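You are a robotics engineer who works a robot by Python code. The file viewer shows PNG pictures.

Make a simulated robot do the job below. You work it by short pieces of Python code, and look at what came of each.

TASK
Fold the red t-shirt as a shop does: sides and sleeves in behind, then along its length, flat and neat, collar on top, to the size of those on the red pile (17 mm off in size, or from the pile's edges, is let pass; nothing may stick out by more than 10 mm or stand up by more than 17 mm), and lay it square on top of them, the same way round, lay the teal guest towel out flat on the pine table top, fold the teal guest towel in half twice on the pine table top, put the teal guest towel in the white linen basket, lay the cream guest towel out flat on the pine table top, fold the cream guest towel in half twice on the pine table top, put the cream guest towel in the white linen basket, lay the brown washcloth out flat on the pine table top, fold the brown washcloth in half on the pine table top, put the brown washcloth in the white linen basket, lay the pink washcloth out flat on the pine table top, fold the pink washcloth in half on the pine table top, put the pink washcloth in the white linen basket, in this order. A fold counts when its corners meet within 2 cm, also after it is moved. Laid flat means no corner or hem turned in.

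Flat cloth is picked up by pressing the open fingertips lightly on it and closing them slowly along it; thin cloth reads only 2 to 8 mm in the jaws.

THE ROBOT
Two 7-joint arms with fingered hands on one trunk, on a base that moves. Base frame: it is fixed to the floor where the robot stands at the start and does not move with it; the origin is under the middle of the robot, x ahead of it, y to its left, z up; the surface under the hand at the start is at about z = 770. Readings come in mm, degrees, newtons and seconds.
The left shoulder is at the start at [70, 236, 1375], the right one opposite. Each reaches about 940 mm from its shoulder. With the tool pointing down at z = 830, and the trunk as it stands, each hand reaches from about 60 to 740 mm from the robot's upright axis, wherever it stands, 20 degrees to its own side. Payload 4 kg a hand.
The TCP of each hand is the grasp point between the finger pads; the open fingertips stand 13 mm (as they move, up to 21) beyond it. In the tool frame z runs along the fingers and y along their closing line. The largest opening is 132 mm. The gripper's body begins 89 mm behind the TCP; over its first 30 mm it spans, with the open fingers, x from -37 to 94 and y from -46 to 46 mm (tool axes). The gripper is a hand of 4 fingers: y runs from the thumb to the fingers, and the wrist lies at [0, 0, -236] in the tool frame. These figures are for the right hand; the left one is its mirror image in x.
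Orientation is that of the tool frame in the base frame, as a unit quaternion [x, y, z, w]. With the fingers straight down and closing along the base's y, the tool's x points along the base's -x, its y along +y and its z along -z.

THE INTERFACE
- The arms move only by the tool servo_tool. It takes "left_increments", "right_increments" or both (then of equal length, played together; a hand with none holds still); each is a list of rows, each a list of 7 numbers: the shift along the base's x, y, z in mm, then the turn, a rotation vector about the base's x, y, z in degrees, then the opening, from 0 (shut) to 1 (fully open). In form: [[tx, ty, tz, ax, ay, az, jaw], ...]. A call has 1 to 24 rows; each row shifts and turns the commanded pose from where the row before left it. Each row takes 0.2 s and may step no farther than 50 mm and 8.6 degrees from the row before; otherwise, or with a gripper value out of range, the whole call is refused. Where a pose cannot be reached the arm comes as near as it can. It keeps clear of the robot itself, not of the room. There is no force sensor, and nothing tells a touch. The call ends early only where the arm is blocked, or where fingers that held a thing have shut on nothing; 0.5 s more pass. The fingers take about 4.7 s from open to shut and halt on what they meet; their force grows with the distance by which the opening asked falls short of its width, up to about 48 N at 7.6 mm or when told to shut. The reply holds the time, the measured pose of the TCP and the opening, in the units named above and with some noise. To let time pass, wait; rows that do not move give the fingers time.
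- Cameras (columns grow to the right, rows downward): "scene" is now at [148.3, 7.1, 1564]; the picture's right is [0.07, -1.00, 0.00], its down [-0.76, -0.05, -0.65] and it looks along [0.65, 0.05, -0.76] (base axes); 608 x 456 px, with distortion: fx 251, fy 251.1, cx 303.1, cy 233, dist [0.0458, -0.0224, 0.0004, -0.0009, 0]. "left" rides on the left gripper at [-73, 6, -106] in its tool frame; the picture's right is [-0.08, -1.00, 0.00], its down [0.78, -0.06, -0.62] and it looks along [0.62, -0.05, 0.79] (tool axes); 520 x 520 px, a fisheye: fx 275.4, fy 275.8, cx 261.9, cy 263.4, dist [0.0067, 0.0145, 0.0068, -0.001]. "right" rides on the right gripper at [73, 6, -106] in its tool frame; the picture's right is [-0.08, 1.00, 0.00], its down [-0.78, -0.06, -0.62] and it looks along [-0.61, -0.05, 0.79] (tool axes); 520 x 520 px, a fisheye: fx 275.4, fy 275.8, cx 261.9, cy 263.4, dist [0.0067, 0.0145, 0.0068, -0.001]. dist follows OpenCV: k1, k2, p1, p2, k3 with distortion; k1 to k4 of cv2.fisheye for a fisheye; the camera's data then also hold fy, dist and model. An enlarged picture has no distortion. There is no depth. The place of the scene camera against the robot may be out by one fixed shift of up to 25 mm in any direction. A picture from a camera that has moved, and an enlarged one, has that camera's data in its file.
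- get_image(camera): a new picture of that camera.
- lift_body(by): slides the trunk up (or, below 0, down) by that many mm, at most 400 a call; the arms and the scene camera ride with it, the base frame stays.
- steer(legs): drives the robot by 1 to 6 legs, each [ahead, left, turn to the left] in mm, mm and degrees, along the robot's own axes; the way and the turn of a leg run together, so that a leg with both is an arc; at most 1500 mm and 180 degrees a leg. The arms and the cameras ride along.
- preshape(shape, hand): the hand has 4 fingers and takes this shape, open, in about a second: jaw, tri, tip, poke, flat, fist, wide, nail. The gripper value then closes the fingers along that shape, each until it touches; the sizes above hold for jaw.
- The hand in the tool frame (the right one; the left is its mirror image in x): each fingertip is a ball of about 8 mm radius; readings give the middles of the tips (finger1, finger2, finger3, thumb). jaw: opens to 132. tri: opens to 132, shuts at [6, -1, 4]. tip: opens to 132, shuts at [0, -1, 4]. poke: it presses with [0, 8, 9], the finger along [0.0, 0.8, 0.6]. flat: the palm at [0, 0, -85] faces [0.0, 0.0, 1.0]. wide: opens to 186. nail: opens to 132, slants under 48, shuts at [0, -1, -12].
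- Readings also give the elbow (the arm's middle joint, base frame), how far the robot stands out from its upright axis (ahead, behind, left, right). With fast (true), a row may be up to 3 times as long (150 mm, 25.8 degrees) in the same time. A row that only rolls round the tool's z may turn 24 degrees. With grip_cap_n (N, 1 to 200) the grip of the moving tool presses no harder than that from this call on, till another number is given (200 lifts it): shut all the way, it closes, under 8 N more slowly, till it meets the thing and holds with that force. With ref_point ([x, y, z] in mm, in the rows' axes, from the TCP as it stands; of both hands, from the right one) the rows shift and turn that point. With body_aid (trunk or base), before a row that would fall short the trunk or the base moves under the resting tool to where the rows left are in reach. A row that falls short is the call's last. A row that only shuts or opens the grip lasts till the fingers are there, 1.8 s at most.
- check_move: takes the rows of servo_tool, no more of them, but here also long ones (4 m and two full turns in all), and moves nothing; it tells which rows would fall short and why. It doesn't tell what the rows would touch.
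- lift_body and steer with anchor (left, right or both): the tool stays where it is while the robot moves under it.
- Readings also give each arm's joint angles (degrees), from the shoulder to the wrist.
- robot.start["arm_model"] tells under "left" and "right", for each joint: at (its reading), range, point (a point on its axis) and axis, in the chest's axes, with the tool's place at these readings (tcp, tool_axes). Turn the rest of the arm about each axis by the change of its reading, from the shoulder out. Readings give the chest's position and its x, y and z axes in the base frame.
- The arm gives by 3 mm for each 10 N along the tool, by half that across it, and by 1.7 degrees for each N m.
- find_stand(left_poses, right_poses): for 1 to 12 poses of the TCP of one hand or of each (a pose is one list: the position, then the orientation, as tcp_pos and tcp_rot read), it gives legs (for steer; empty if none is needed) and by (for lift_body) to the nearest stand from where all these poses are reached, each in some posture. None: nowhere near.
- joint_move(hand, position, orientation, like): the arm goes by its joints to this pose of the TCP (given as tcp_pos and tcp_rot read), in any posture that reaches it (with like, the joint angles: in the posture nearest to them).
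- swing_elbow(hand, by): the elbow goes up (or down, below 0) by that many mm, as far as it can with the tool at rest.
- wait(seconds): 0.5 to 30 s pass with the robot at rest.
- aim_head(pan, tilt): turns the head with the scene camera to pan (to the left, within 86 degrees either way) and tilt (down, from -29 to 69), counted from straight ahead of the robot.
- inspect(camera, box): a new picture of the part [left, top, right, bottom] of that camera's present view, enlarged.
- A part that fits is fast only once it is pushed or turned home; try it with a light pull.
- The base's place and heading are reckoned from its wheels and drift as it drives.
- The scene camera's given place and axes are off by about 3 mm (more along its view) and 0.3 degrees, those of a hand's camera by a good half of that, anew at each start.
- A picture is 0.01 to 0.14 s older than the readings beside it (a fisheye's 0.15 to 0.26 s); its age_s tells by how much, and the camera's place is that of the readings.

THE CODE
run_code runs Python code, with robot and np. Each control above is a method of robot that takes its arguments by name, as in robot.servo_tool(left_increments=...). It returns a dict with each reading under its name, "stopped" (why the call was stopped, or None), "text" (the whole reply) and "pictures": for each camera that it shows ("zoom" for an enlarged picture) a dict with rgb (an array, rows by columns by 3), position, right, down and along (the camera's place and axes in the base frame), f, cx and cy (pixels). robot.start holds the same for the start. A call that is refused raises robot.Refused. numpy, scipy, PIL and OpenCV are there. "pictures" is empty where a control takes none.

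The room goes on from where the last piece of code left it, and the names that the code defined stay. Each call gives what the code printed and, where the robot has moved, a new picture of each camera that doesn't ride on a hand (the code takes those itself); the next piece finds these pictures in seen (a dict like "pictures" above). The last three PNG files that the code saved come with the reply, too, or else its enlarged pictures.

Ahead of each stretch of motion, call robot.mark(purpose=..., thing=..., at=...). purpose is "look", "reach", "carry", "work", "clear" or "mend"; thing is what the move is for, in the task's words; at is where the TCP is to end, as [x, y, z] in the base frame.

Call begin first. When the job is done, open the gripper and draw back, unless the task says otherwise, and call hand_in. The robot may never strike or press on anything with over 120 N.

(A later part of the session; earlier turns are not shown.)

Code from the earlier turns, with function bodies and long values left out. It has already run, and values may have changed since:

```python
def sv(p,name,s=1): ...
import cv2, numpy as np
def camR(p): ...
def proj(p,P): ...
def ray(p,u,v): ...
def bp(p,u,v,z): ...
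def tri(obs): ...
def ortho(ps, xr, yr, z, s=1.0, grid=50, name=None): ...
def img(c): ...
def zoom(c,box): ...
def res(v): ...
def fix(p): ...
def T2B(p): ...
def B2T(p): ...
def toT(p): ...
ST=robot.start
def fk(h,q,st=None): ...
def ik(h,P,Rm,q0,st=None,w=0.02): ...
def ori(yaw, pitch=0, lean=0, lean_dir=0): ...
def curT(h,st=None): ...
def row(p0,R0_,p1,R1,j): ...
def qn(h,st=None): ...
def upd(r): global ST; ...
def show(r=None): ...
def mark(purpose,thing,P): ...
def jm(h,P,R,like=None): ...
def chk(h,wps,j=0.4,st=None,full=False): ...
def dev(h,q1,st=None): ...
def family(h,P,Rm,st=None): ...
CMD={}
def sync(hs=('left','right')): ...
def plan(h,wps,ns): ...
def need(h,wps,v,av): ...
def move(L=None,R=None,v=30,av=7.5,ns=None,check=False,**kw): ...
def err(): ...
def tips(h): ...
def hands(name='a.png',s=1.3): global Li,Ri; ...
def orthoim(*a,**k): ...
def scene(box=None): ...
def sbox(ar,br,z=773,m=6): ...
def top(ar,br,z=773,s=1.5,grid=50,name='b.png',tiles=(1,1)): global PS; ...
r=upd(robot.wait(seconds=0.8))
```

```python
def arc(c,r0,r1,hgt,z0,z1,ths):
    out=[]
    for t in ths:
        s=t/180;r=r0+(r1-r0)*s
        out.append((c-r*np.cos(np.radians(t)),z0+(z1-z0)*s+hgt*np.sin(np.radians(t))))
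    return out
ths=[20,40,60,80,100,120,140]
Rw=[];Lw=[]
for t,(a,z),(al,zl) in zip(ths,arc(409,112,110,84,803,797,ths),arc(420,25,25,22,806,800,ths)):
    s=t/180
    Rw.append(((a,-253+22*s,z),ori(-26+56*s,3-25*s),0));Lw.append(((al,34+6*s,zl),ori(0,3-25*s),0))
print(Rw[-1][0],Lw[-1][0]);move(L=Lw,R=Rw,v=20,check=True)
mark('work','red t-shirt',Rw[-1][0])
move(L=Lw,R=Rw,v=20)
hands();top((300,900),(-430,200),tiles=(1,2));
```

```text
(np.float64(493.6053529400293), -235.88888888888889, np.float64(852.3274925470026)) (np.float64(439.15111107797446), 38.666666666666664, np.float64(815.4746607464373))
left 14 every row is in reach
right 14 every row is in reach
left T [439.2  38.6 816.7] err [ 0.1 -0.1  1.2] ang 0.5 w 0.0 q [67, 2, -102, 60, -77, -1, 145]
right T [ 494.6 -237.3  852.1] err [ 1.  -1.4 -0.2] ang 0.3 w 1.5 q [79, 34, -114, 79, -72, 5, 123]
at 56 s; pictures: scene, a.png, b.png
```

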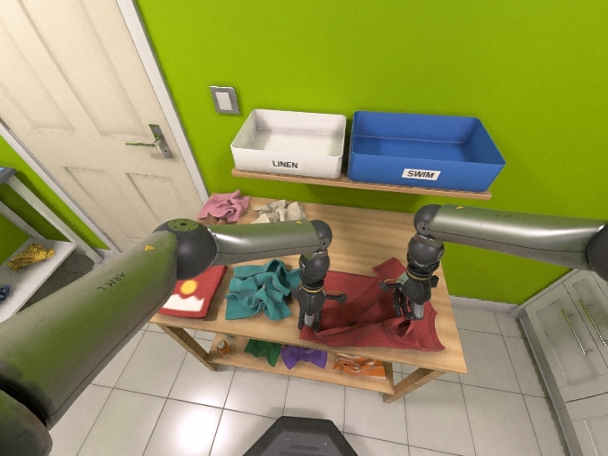

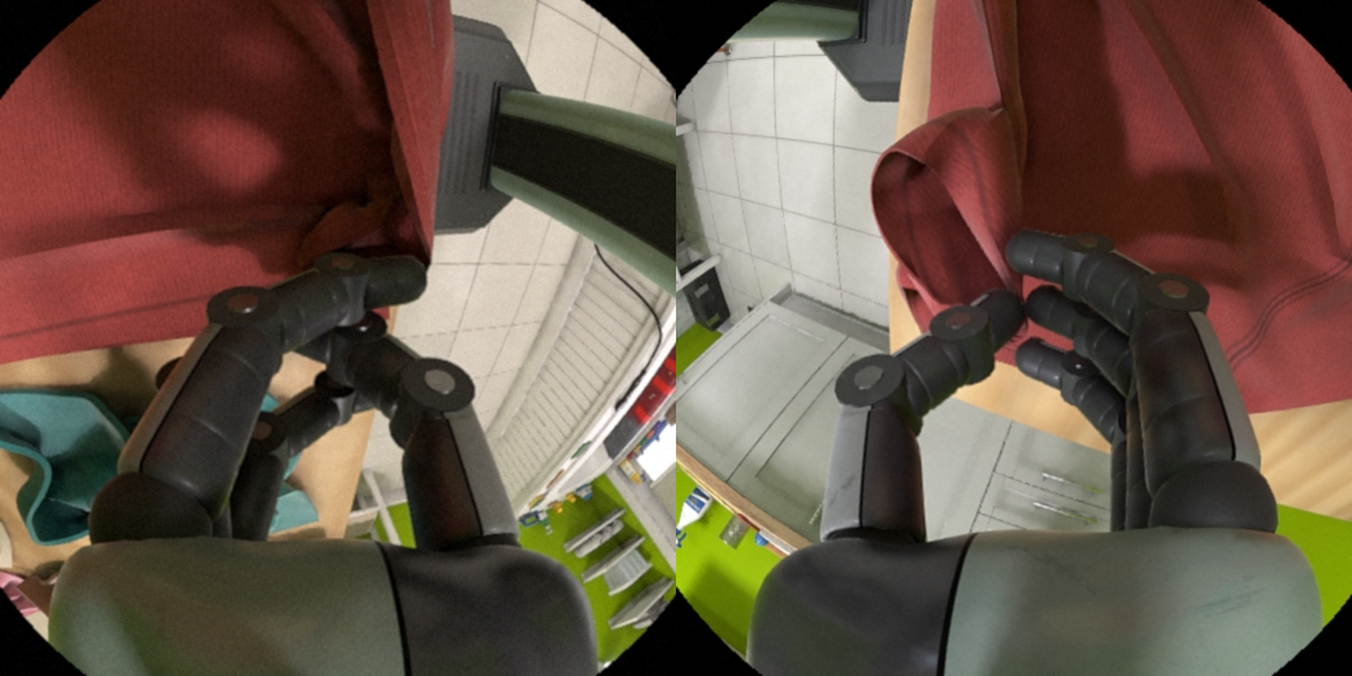

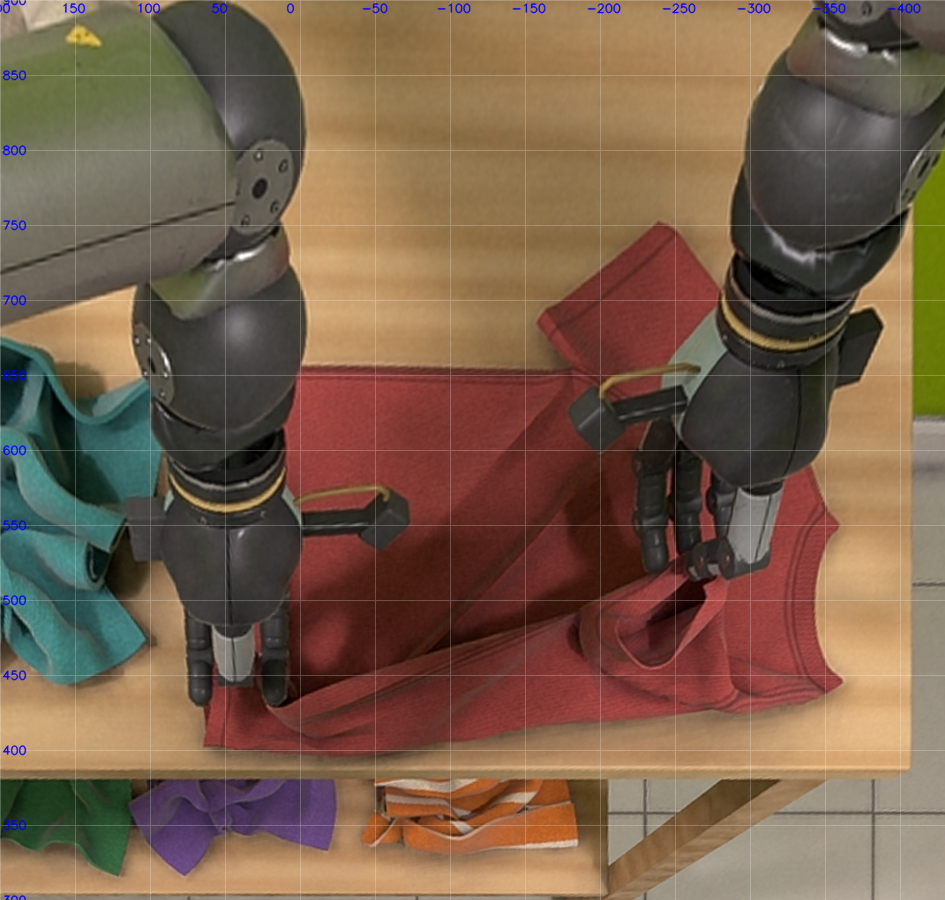

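```python
a=scene([365,285,455,365]);b=scene([290,290,380,360]);sv(a,'a.png',1.6);sv(b,'b.png',1.6)
```

```text
at 56 s; pictures: a.png, b.png
```

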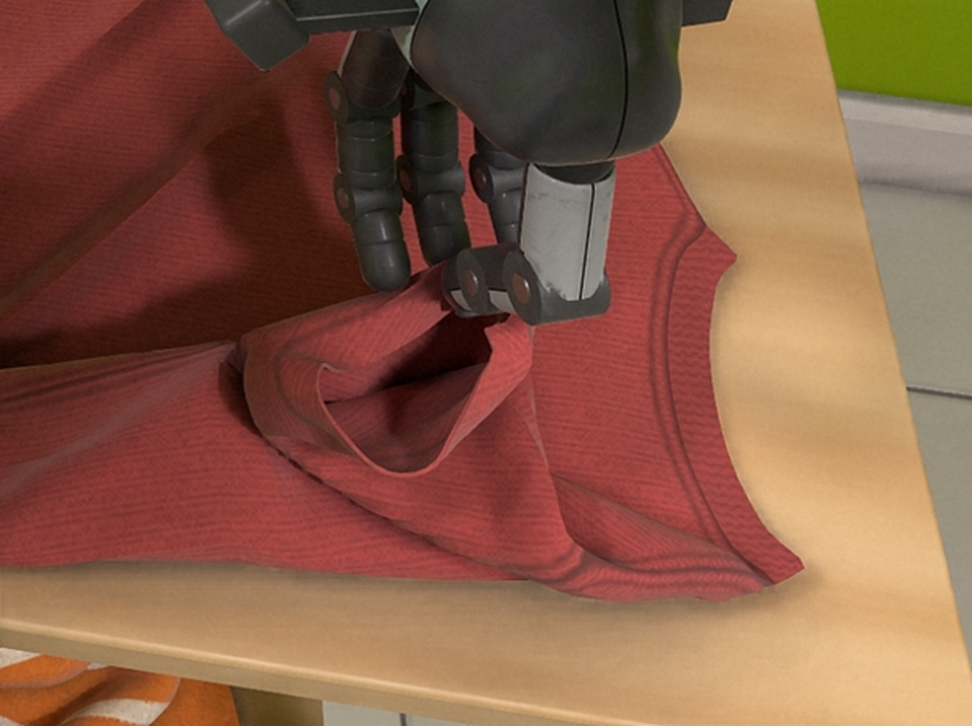

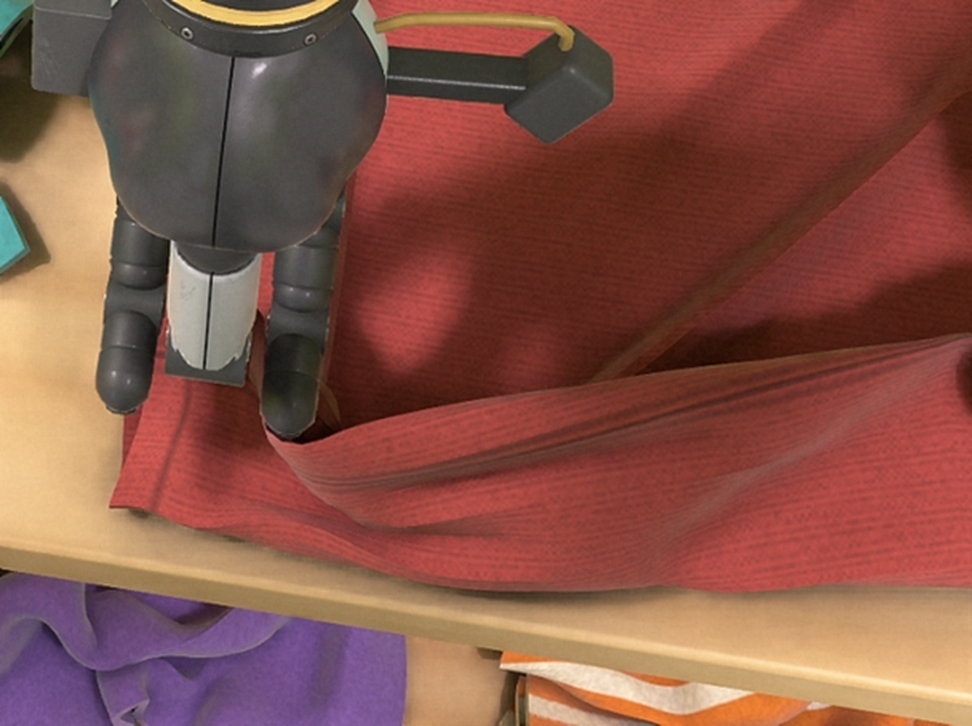

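```python
print(toT(Li)['position'],toT(Ri)['position'])
sv(np.hstack([orthoim(toT(Li),(360,680),(-150,110),778,2.4,grid=20),orthoim(toT(Ri),(360,680),(-400,-100),778,2.4,grid=20)]),'a.png')
```

```text
[474.9 -34.3 916.9] [ 505.5 -157.7  952.6]
at 56 s; pictures: a.png
```

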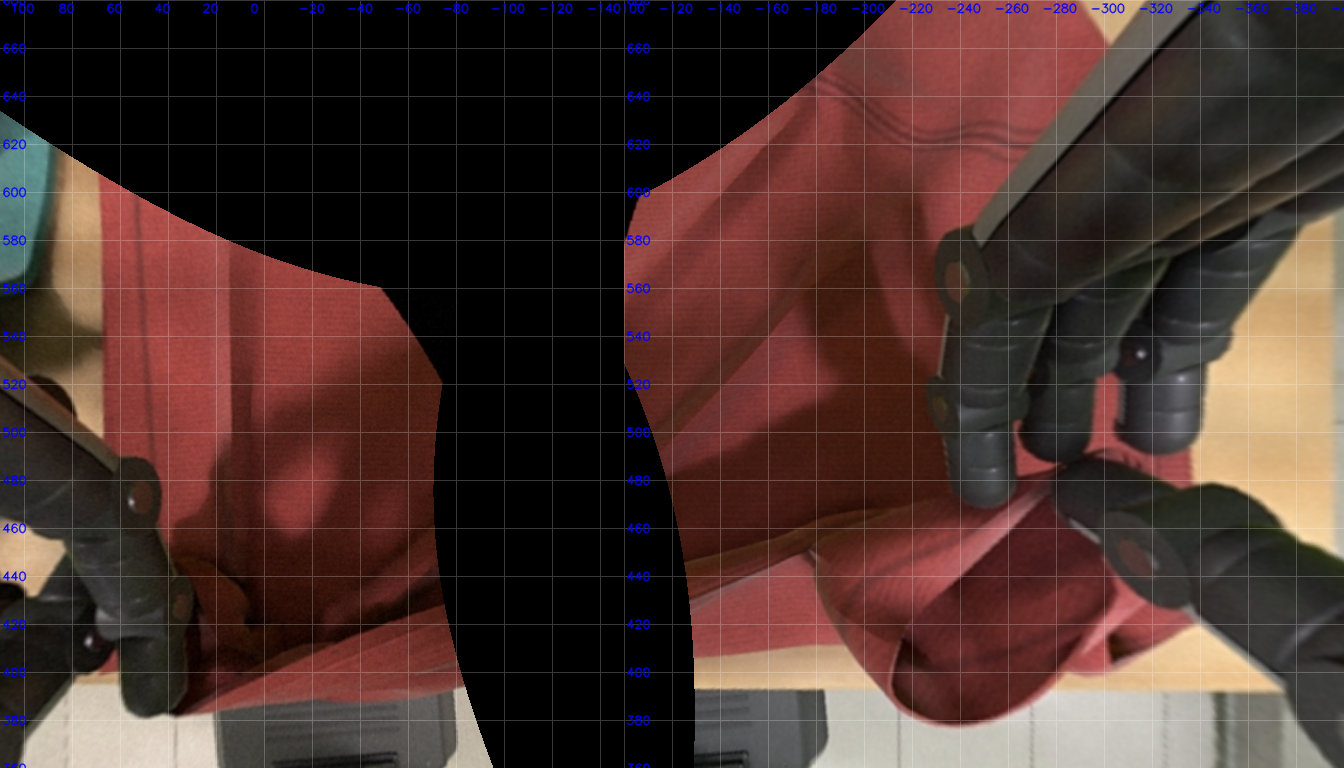

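```python
Lw=[((465,42,812),ori(0,-16),0),((485,44,802),ori(0,-16),0)];Rw=[((511,-236,826),ori(24,-19),0),((520,-236,800),ori(28,-21),0)]
move(L=Lw,R=Rw,v=12,check=True)
mark('work','red t-shirt',Rw[-1][0])
move(L=Lw,R=Rw,v=12)
hands();top((340,800),(-430,130),s=2,tiles=(1,2));
```

```text
left 6 every row is in reach
right 6 every row is in reach
left T [486.2  44.3 802.1] err [1.2 0.3 0.1] ang 0.3 w 0.0 q [69, -7, -112, 42, -73, 10, 136]
right T [ 521.7 -237.   799.4] err [ 1.7 -1.  -0.6] ang 0.2 w 1.5 q [74, 20, -121, 54, -72, 13, 104]
at 58 s; pictures: scene, a.png, b.png
```

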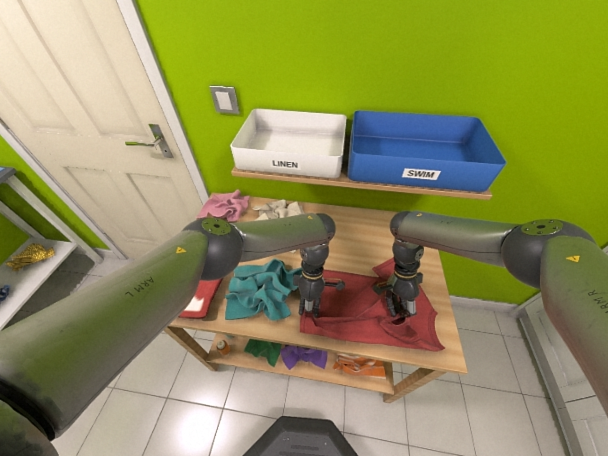

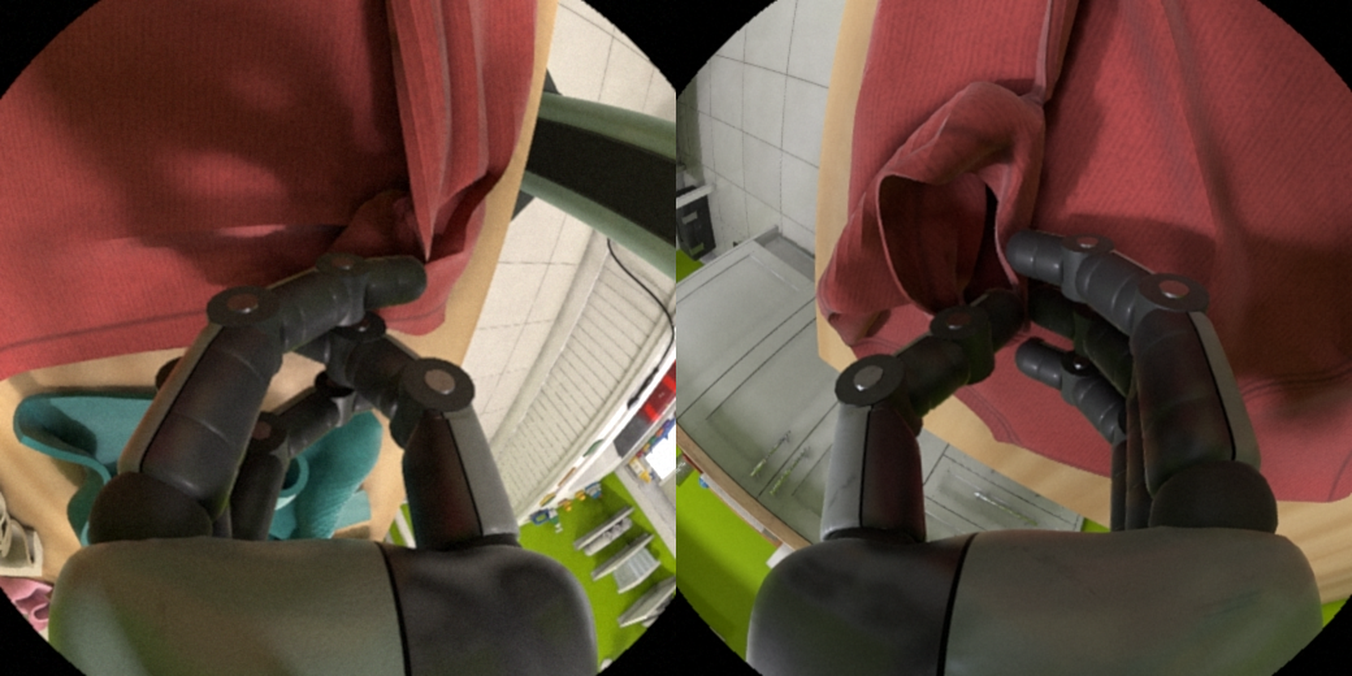

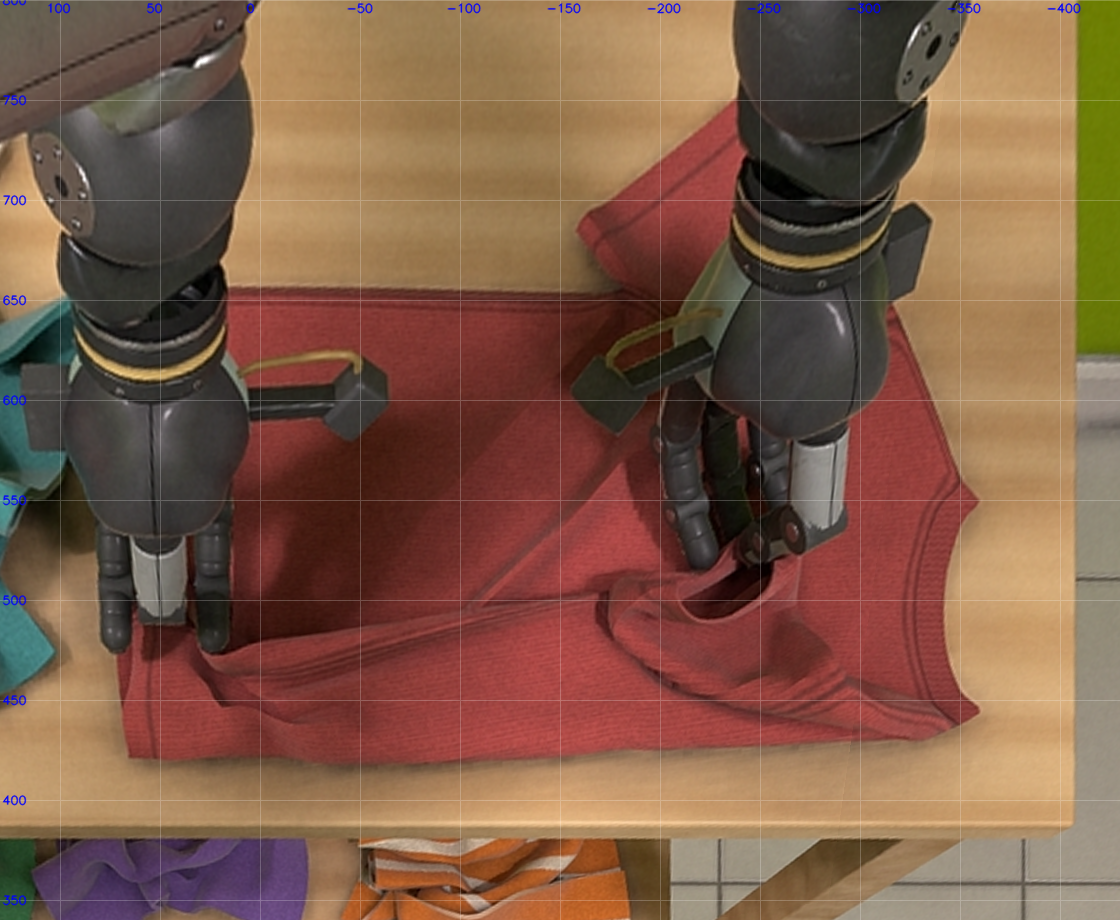

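```python
Lw=[((455,42,828),ori(0,-8),0),((408,42,850),ori(0,0),0)];Rw=[((480,-228,856),ori(15,-10),0),((404,-222,916),ori(0,0),0)]
move(L=Lw,R=Rw,v=18,check=True)
mark('mend','red t-shirt',Rw[-1][0])
move(L=Lw,R=Rw,v=18)
hands();top((300,800),(-430,130),s=2,tiles=(1,2));
```

```text
left 10 every row is in reach
right 10 every row is in reach
left T [407.7  42.2 850.8] err [-0.3  0.2  0.8] ang 0.5 w 0.0 q [71, 12, -105, 94, -72, -20, 166]
right T [ 404.9 -223.7  915.7] err [ 0.9 -1.7 -0.3] ang 0.5 w 1.5 q [80, 56, -108, 122, -70, -18, 159]
at 61 s; pictures: scene, a.png, b.png
```

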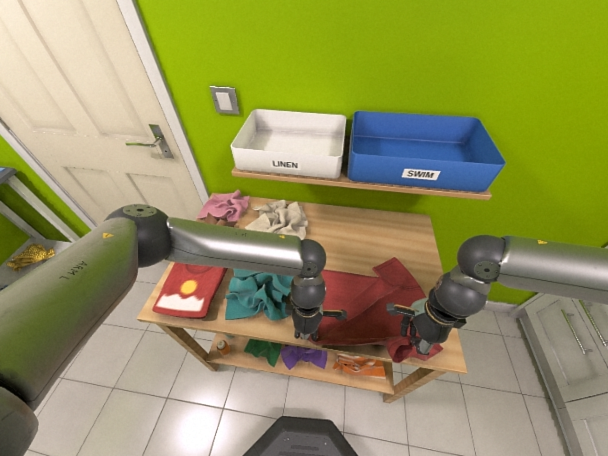

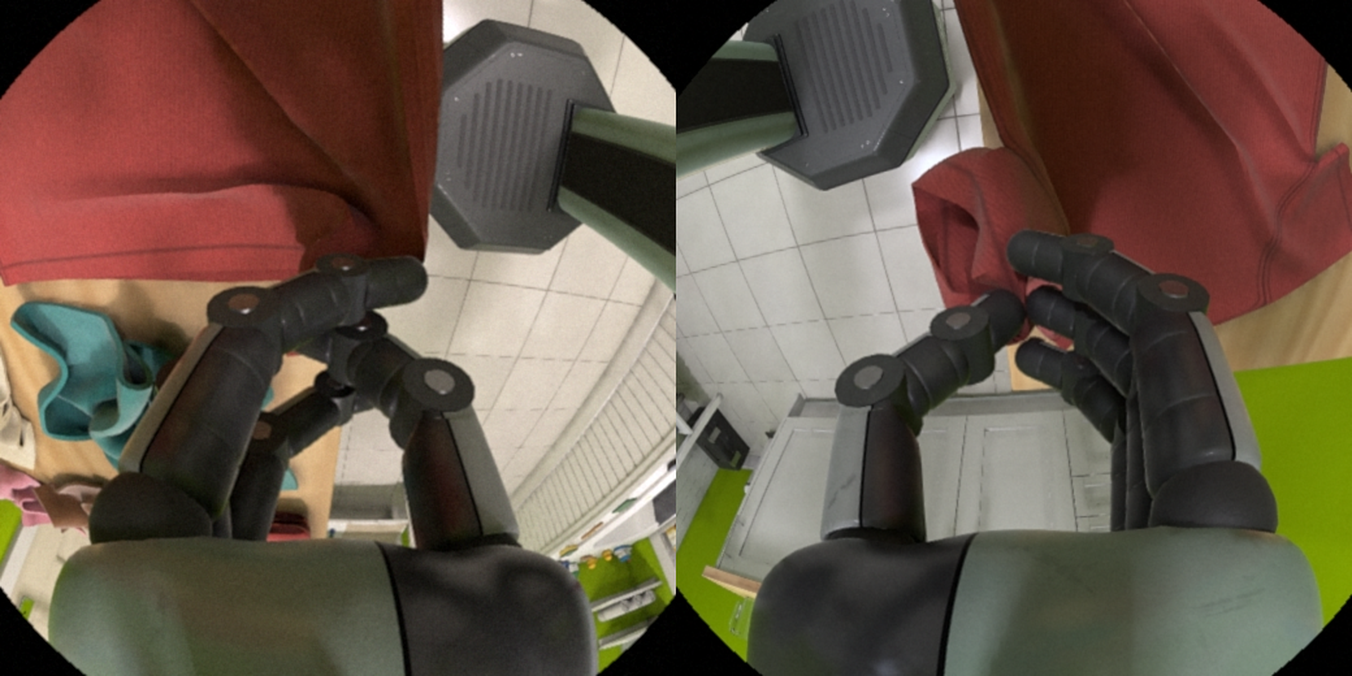

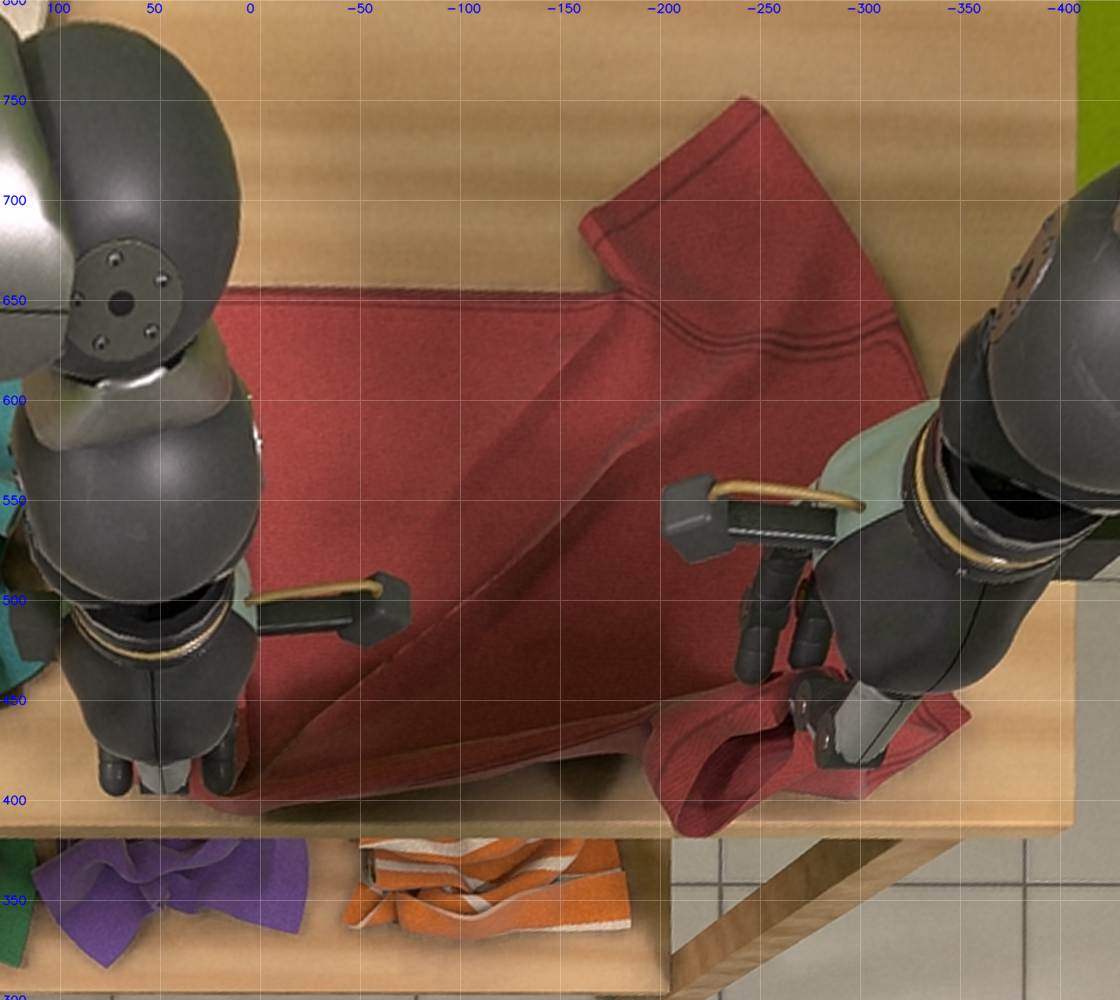

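```python
a=scene([350,295,455,375]);sv(a,'a.png',1.8)
def orthoray(p,a,b,z=773): return (p,*proj(p,np.array([a,b,z])))
print(tri([orthoray(PS[0],440,-195),(toT(Ri),251,113)]))
sv(zoom('right',[150,30,370,290]),'b.png',1.6)
```

```text
(array([ 403.4, -168.7,  872.3]), array([0.1, 0.1]))
at 61 s; pictures: a.png, b.png
```

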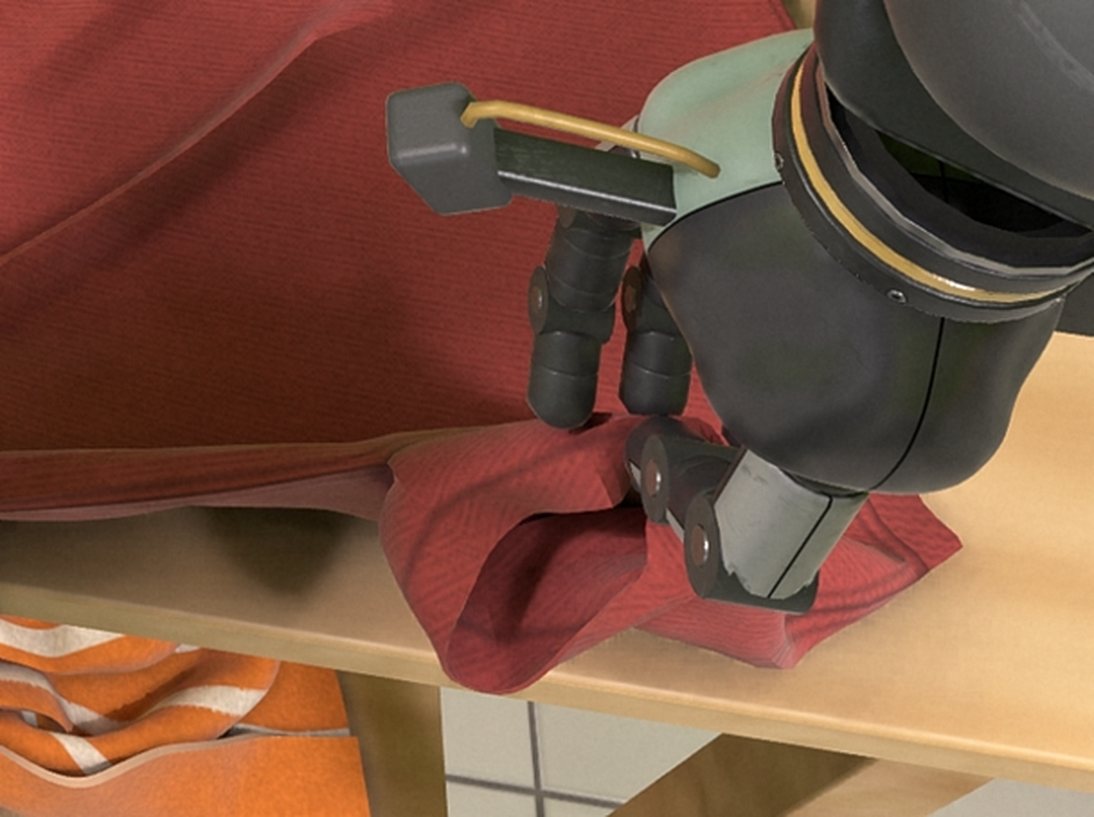

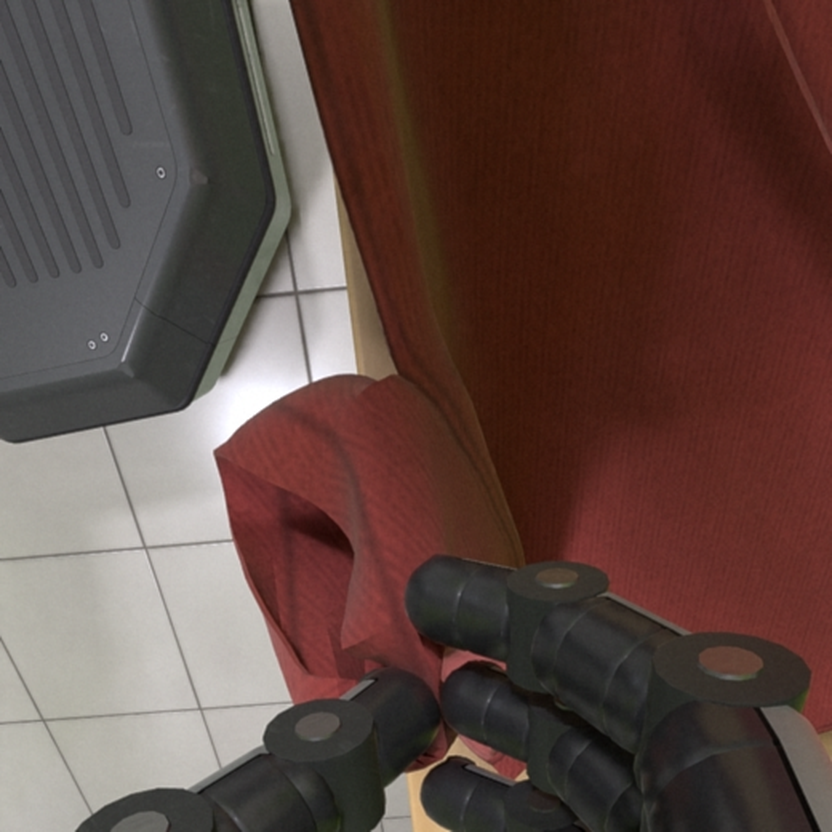

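```python
Lw=[((404,42,845),ori(0,0),0),((436,42,818),ori(0,-10),0),((462,43,802),ori(0,-16),0)]
Rw=[((400,-222,888),ori(0,0),0),((462,-223,828),ori(14,-10),0),((522,-224,799),ori(28,-21),0)]
mark('work','red t-shirt',Rw[-1][0])
move(L=Lw,R=Rw,v=14)
hands();top((340,800),(-430,130),s=2,tiles=(1,2));
```

```text
left T [463.3  43.7 802.1] err [1.3 0.7 0.1] ang 0.2 w 0.0 q [68, -2, -107, 52, -74, 4, 141]
right T [ 523.8 -224.8  798.3] err [ 1.8 -0.8 -0.7] ang 0.1 w 1.5 q [73, 18, -119, 52, -73, 12, 104]
at 65 s; pictures: scene, a.png, b.png
```

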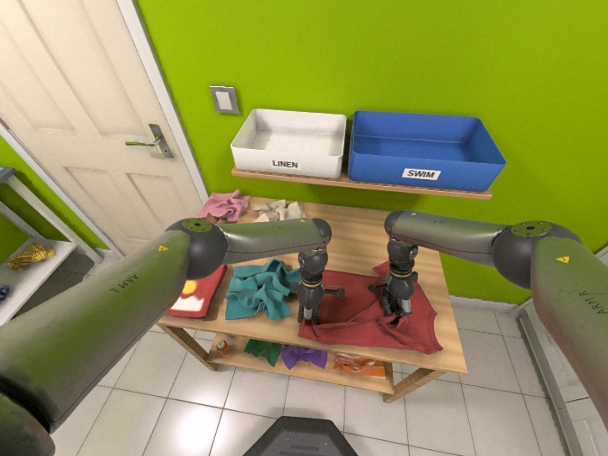

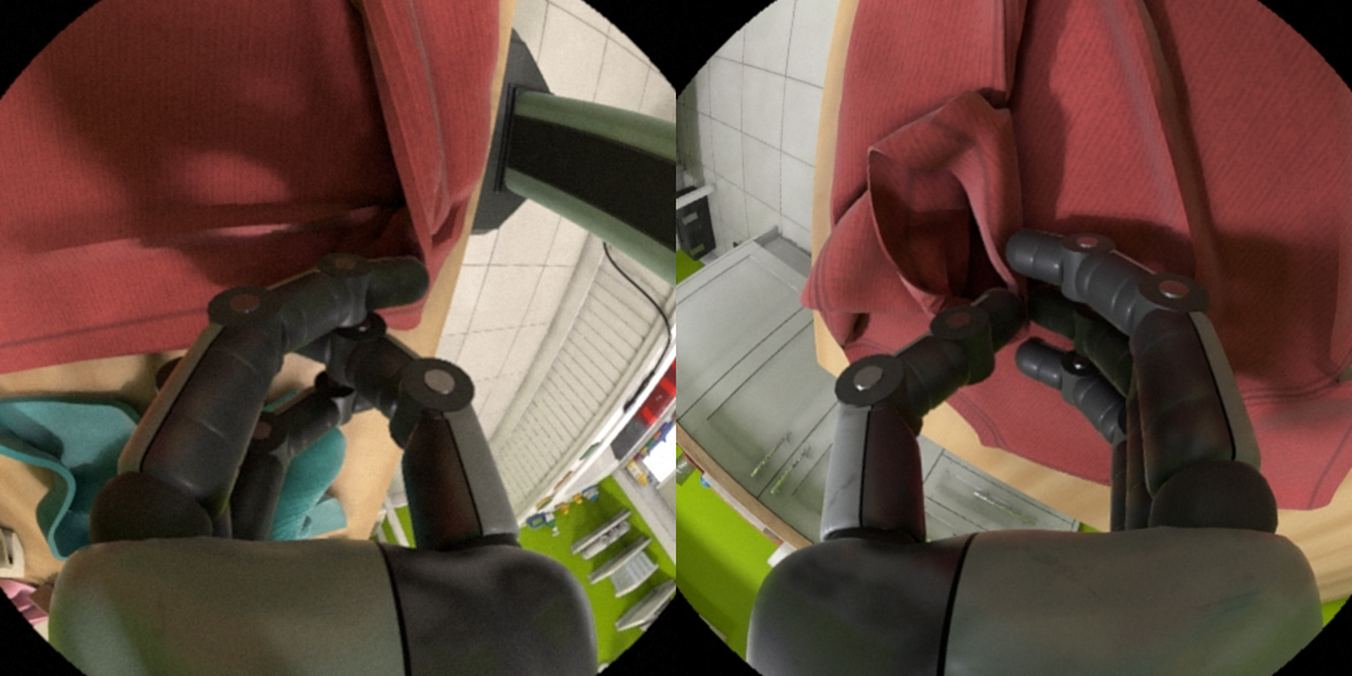

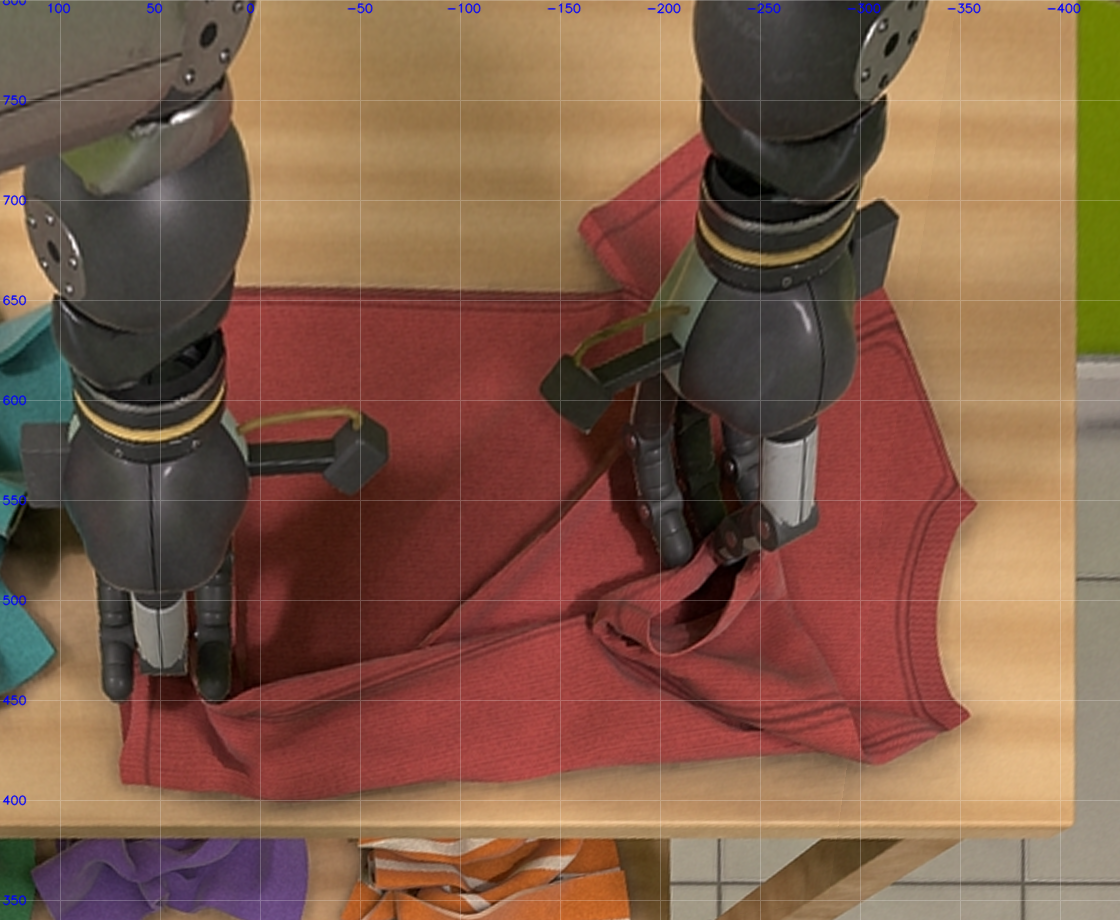

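```python
mark('clear','red t-shirt',(540,42,870))
Lw=[((466,43,803),None,12),((474,43,806),None,30),((495,43,840),ori(0,-8),34)]
Rw=[((523,-223,799),None,12),((531,-219,803),None,30),((548,-212,840),ori(20,-10),34)]
move(L=Lw,R=Rw,ns=[3,5,4])
hands();top((340,800),(-430,130),s=2,tiles=(1,2));
```

```text
left T [496.5  44.1 840.2] err [1.5 1.1 0.2] ang 0.1 w 34.4 q [73, 2, -106, 63, -72, -2, 147]
right T [ 549.4 -213.5  839. ] err [ 1.4 -1.5 -1. ] ang 0.2 w 33.3 q [78, 29, -114, 70, -68, 4, 117]
at 68 s; pictures: scene, a.png, b.png
```

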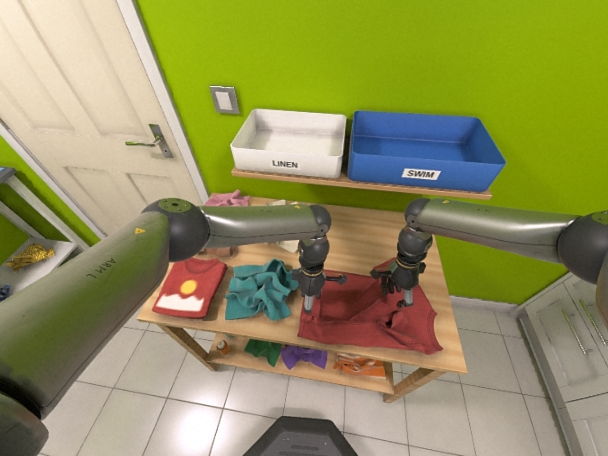

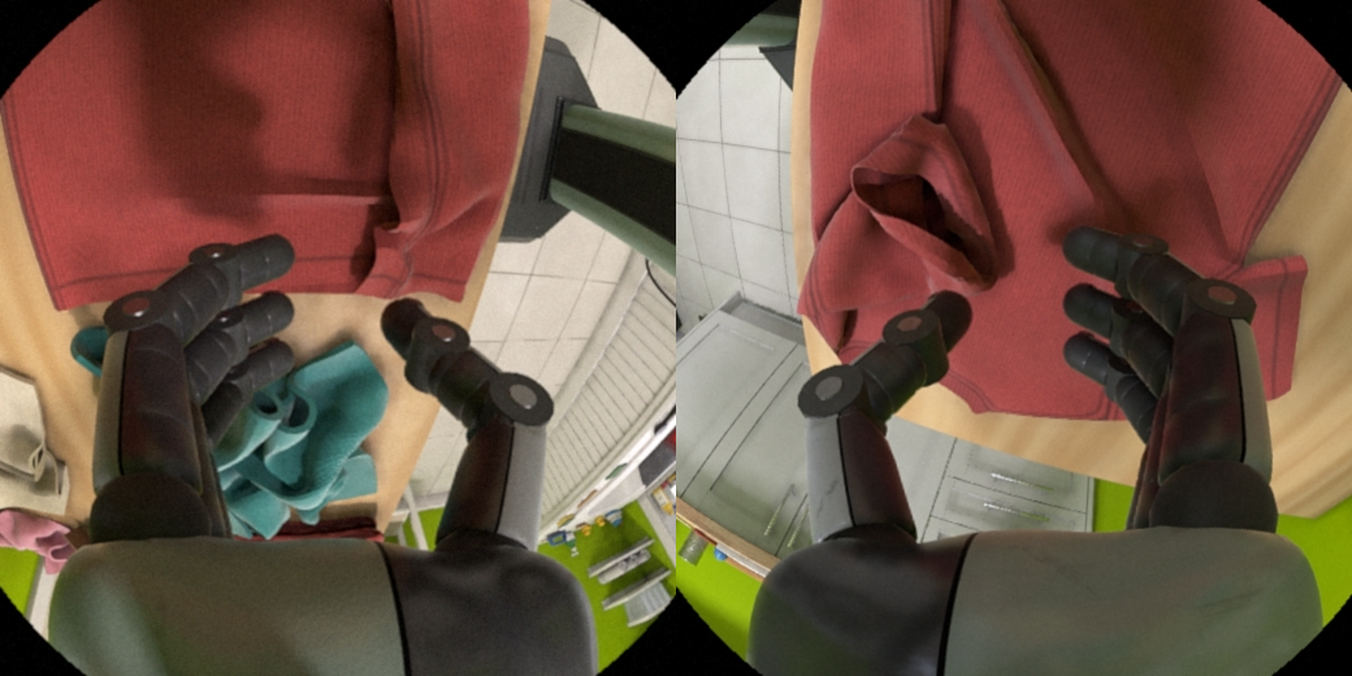

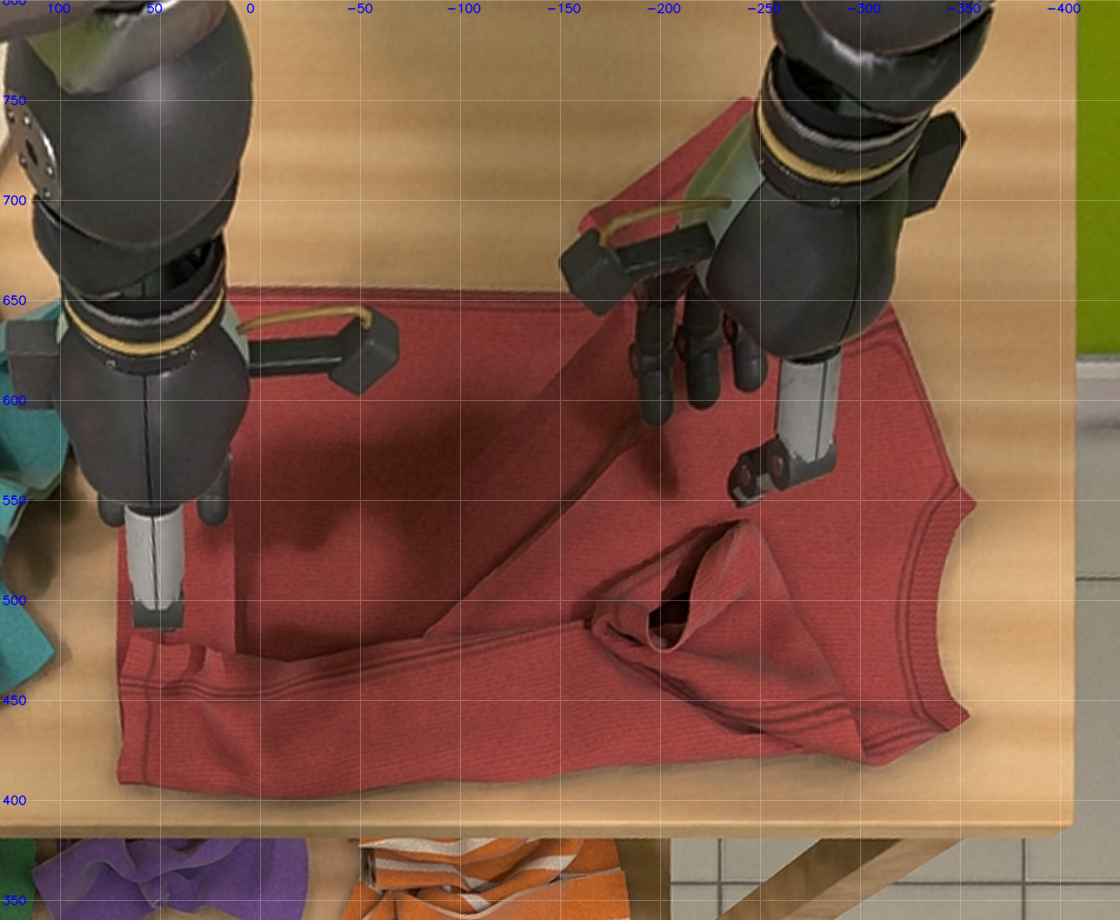

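```python
sa=scene([365,290,450,360]);sv(sa,'a.png',1.7)
ra=toT(zoom('right',[70,60,300,300]));sv(ra,'b.png',1.7)
sv(orthoim(toT(Li),(380,680),(-110,110),776,3,grid=20),'c.png')
```

```text
at 68 s; pictures: a.png, b.png, c.png
```

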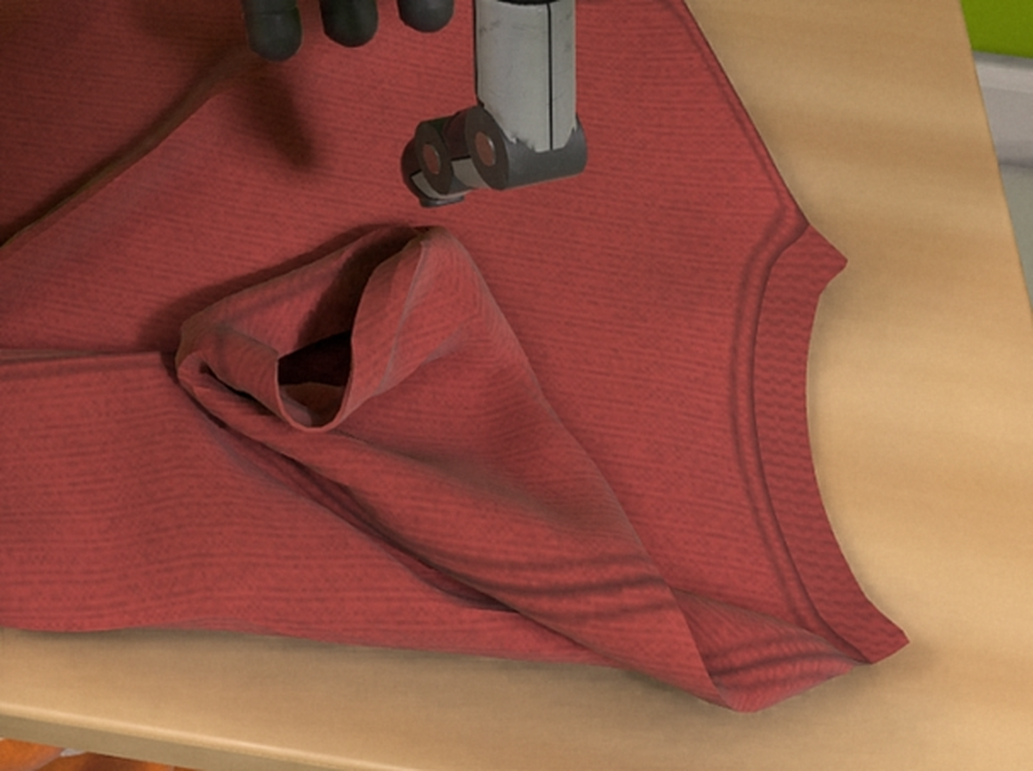

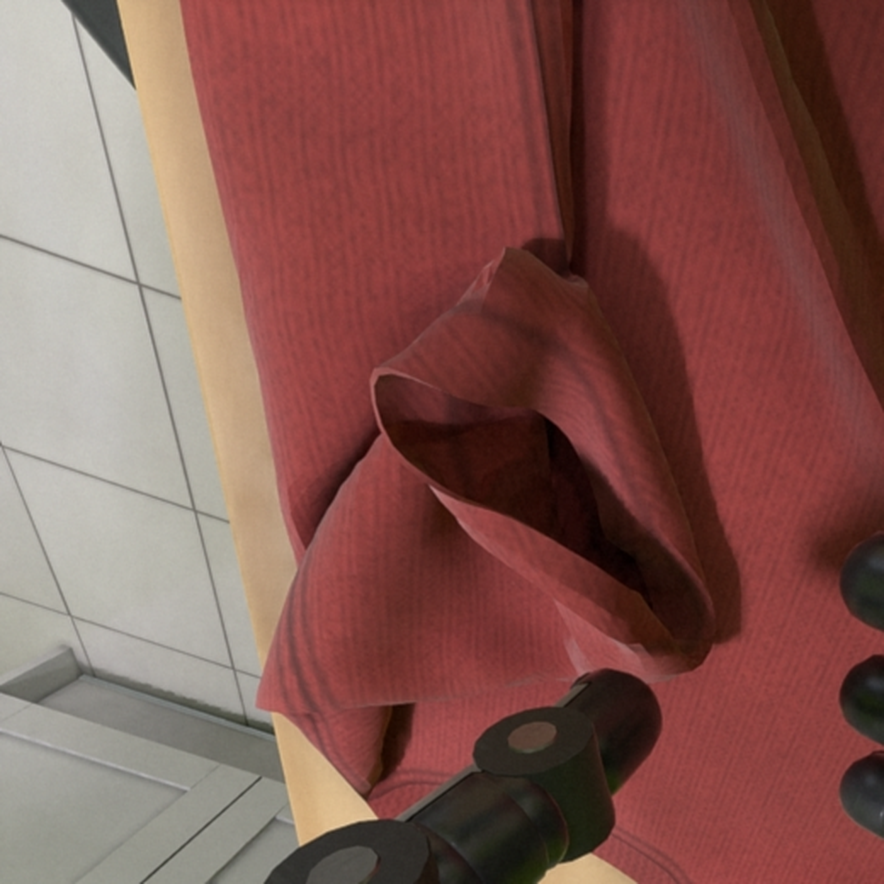

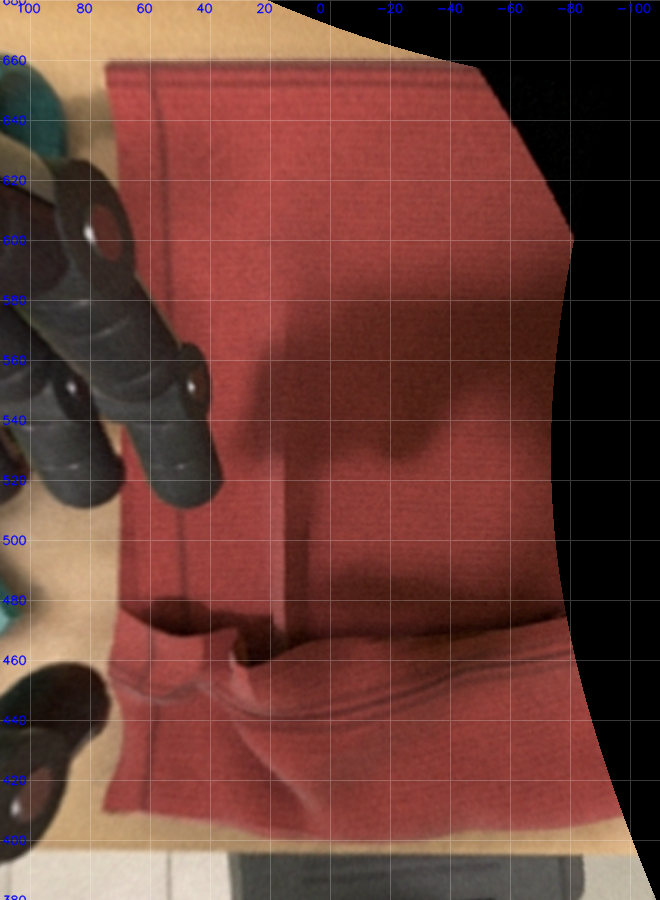

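```python
k=1/1.7
for n,a,b in [('cuff inner',(310,428),(376,374)),('tip',(425,230),(700,668)),('peak',(735,710),(259,708)),('armpit',(172,356),(572,275)),('underarm top',(197,363),(510,248))]:
    print(n,tri([(sa,a[0]*k,a[1]*k),(ra,b[0]*k,b[1]*k)]))
def epi(p,uv,q,zs):
    return [(z,bp(p,*uv,z)[:2].round().tolist(),(proj(q,bp(p,*uv,z))*1.7).round().tolist()) for z in zs]
print(epi(ra,(520*k,520*k),sa,(790,800,810,820,830)))
print(epi(ra,(570*k,450*k),sa,(790,800,810,820,830)))
```

```text
cuff inner (array([ 460.6, -190.1,  805.4]), array([3.2, 3.2]))
tip (array([ 532.8, -236.2,  786.8]), array([1.9, 1.9]))
peak (array([ 409.4, -298. ,  794.1]), array([0.5, 0.5]))
armpit (array([ 487.1, -164.3,  778.1]), array([0.4, 0.4]))
underarm top (array([ 479.9, -164.4,  792.6]), array([2.9, 2.9]))
[(790, [484.0, -213.0], [364.0, 377.0]), (800, [488.0, -208.0], [354.0, 345.0]), (810, [492.0, -203.0], [344.0, 314.0]), (820, [497.0, -198.0], [334.0, 281.0]), (830, [501.0, -193.0], [324.0, 249.0])]
[(790, [494.0, -194.0], [290.0, 331.0]), (800, [498.0, -190.0], [285.0, 302.0]), (810, [501.0, -186.0], [279.0, 274.0]), (820, [505.0, -183.0], [273.0, 245.0]), (830, [508.0, -179.0], [268.0, 215.0])]
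at 68 s; pictures: none, as the robot has not moved
```

```python
def close(hs,cap=7,dz=0,dp=None):
    kw={}
    n=int(np.ceil(max(CMD[h][2] for h in hs)/5))
    for h in hs:
        P=CMD[h][0]+[0,0,dz]+(np.array(dp[h]) if dp else 0)
        kw['L' if h=='left' else 'R']=[(P,None,0)]
    r=move(**kw,ns=[max(n,2)],grip_cap_n=cap)
    if r['stopped']:
        sync(hs)
        for h in hs: CMD[h][2]=0
        move(**{('L' if h=='left' else 'R'):[(None,None,0)] for h in hs},ns=[2])
    for i in range(6):
        w0=[ST[h+'_grip_width'] for h in hs]
        upd(robot.wait(seconds=0.6))
        w1=[ST[h+'_grip_width'] for h in hs]
        if max(abs(np.array(w0)-w1))<1.2 or max(w1)<4.5: break
    for h in hs: print(h,'w',ST[h+'_grip_width'],ST[h+'_fingertips'])
Rw=[((505,-204,828),ori(48,0),42),((491,-204,810),ori(52,3),42),((491,-204,792),ori(52,3),42)]
move(R=Rw,check=True)
mark('mend','red t-shirt',Rw[-1][0])
move(R=Rw,v=[20,12,8])
hands('b.png')
close(['right'])
hands()
```

```text
right 6 every row is in reach
left T [495.7  44.2 840.6] err [0.7 1.2 0.6] ang 0.1 w 35.1 q [73, 2, -106, 63, -72, -2, 147]
right T [ 492.  -205.5  790.7] err [ 1.  -1.5 -1.3] ang 0.2 w 41.1 q [75, 40, -120, 92, -47, -13, 92]
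left T [495.8  44.3 840.6] err [0.8 1.3 0.6] ang 0.1 w 35.1 q [73, 2, -106, 63, -72, -2, 147]
right T [ 492.1 -205.   791.5] err [ 1.1 -1.  -0.5] ang 0.2 w 12.9 q [75, 40, -120, 92, -47, -13, 92]
right w 6.3 [[23.2, 8.1, 4.5], [-0.4, 10.2, 3.6], [-22.7, 7.9, 4.4], [0.6, -7.8, 1.1]]
at 74 s; pictures: scene, b.png, a.png
```

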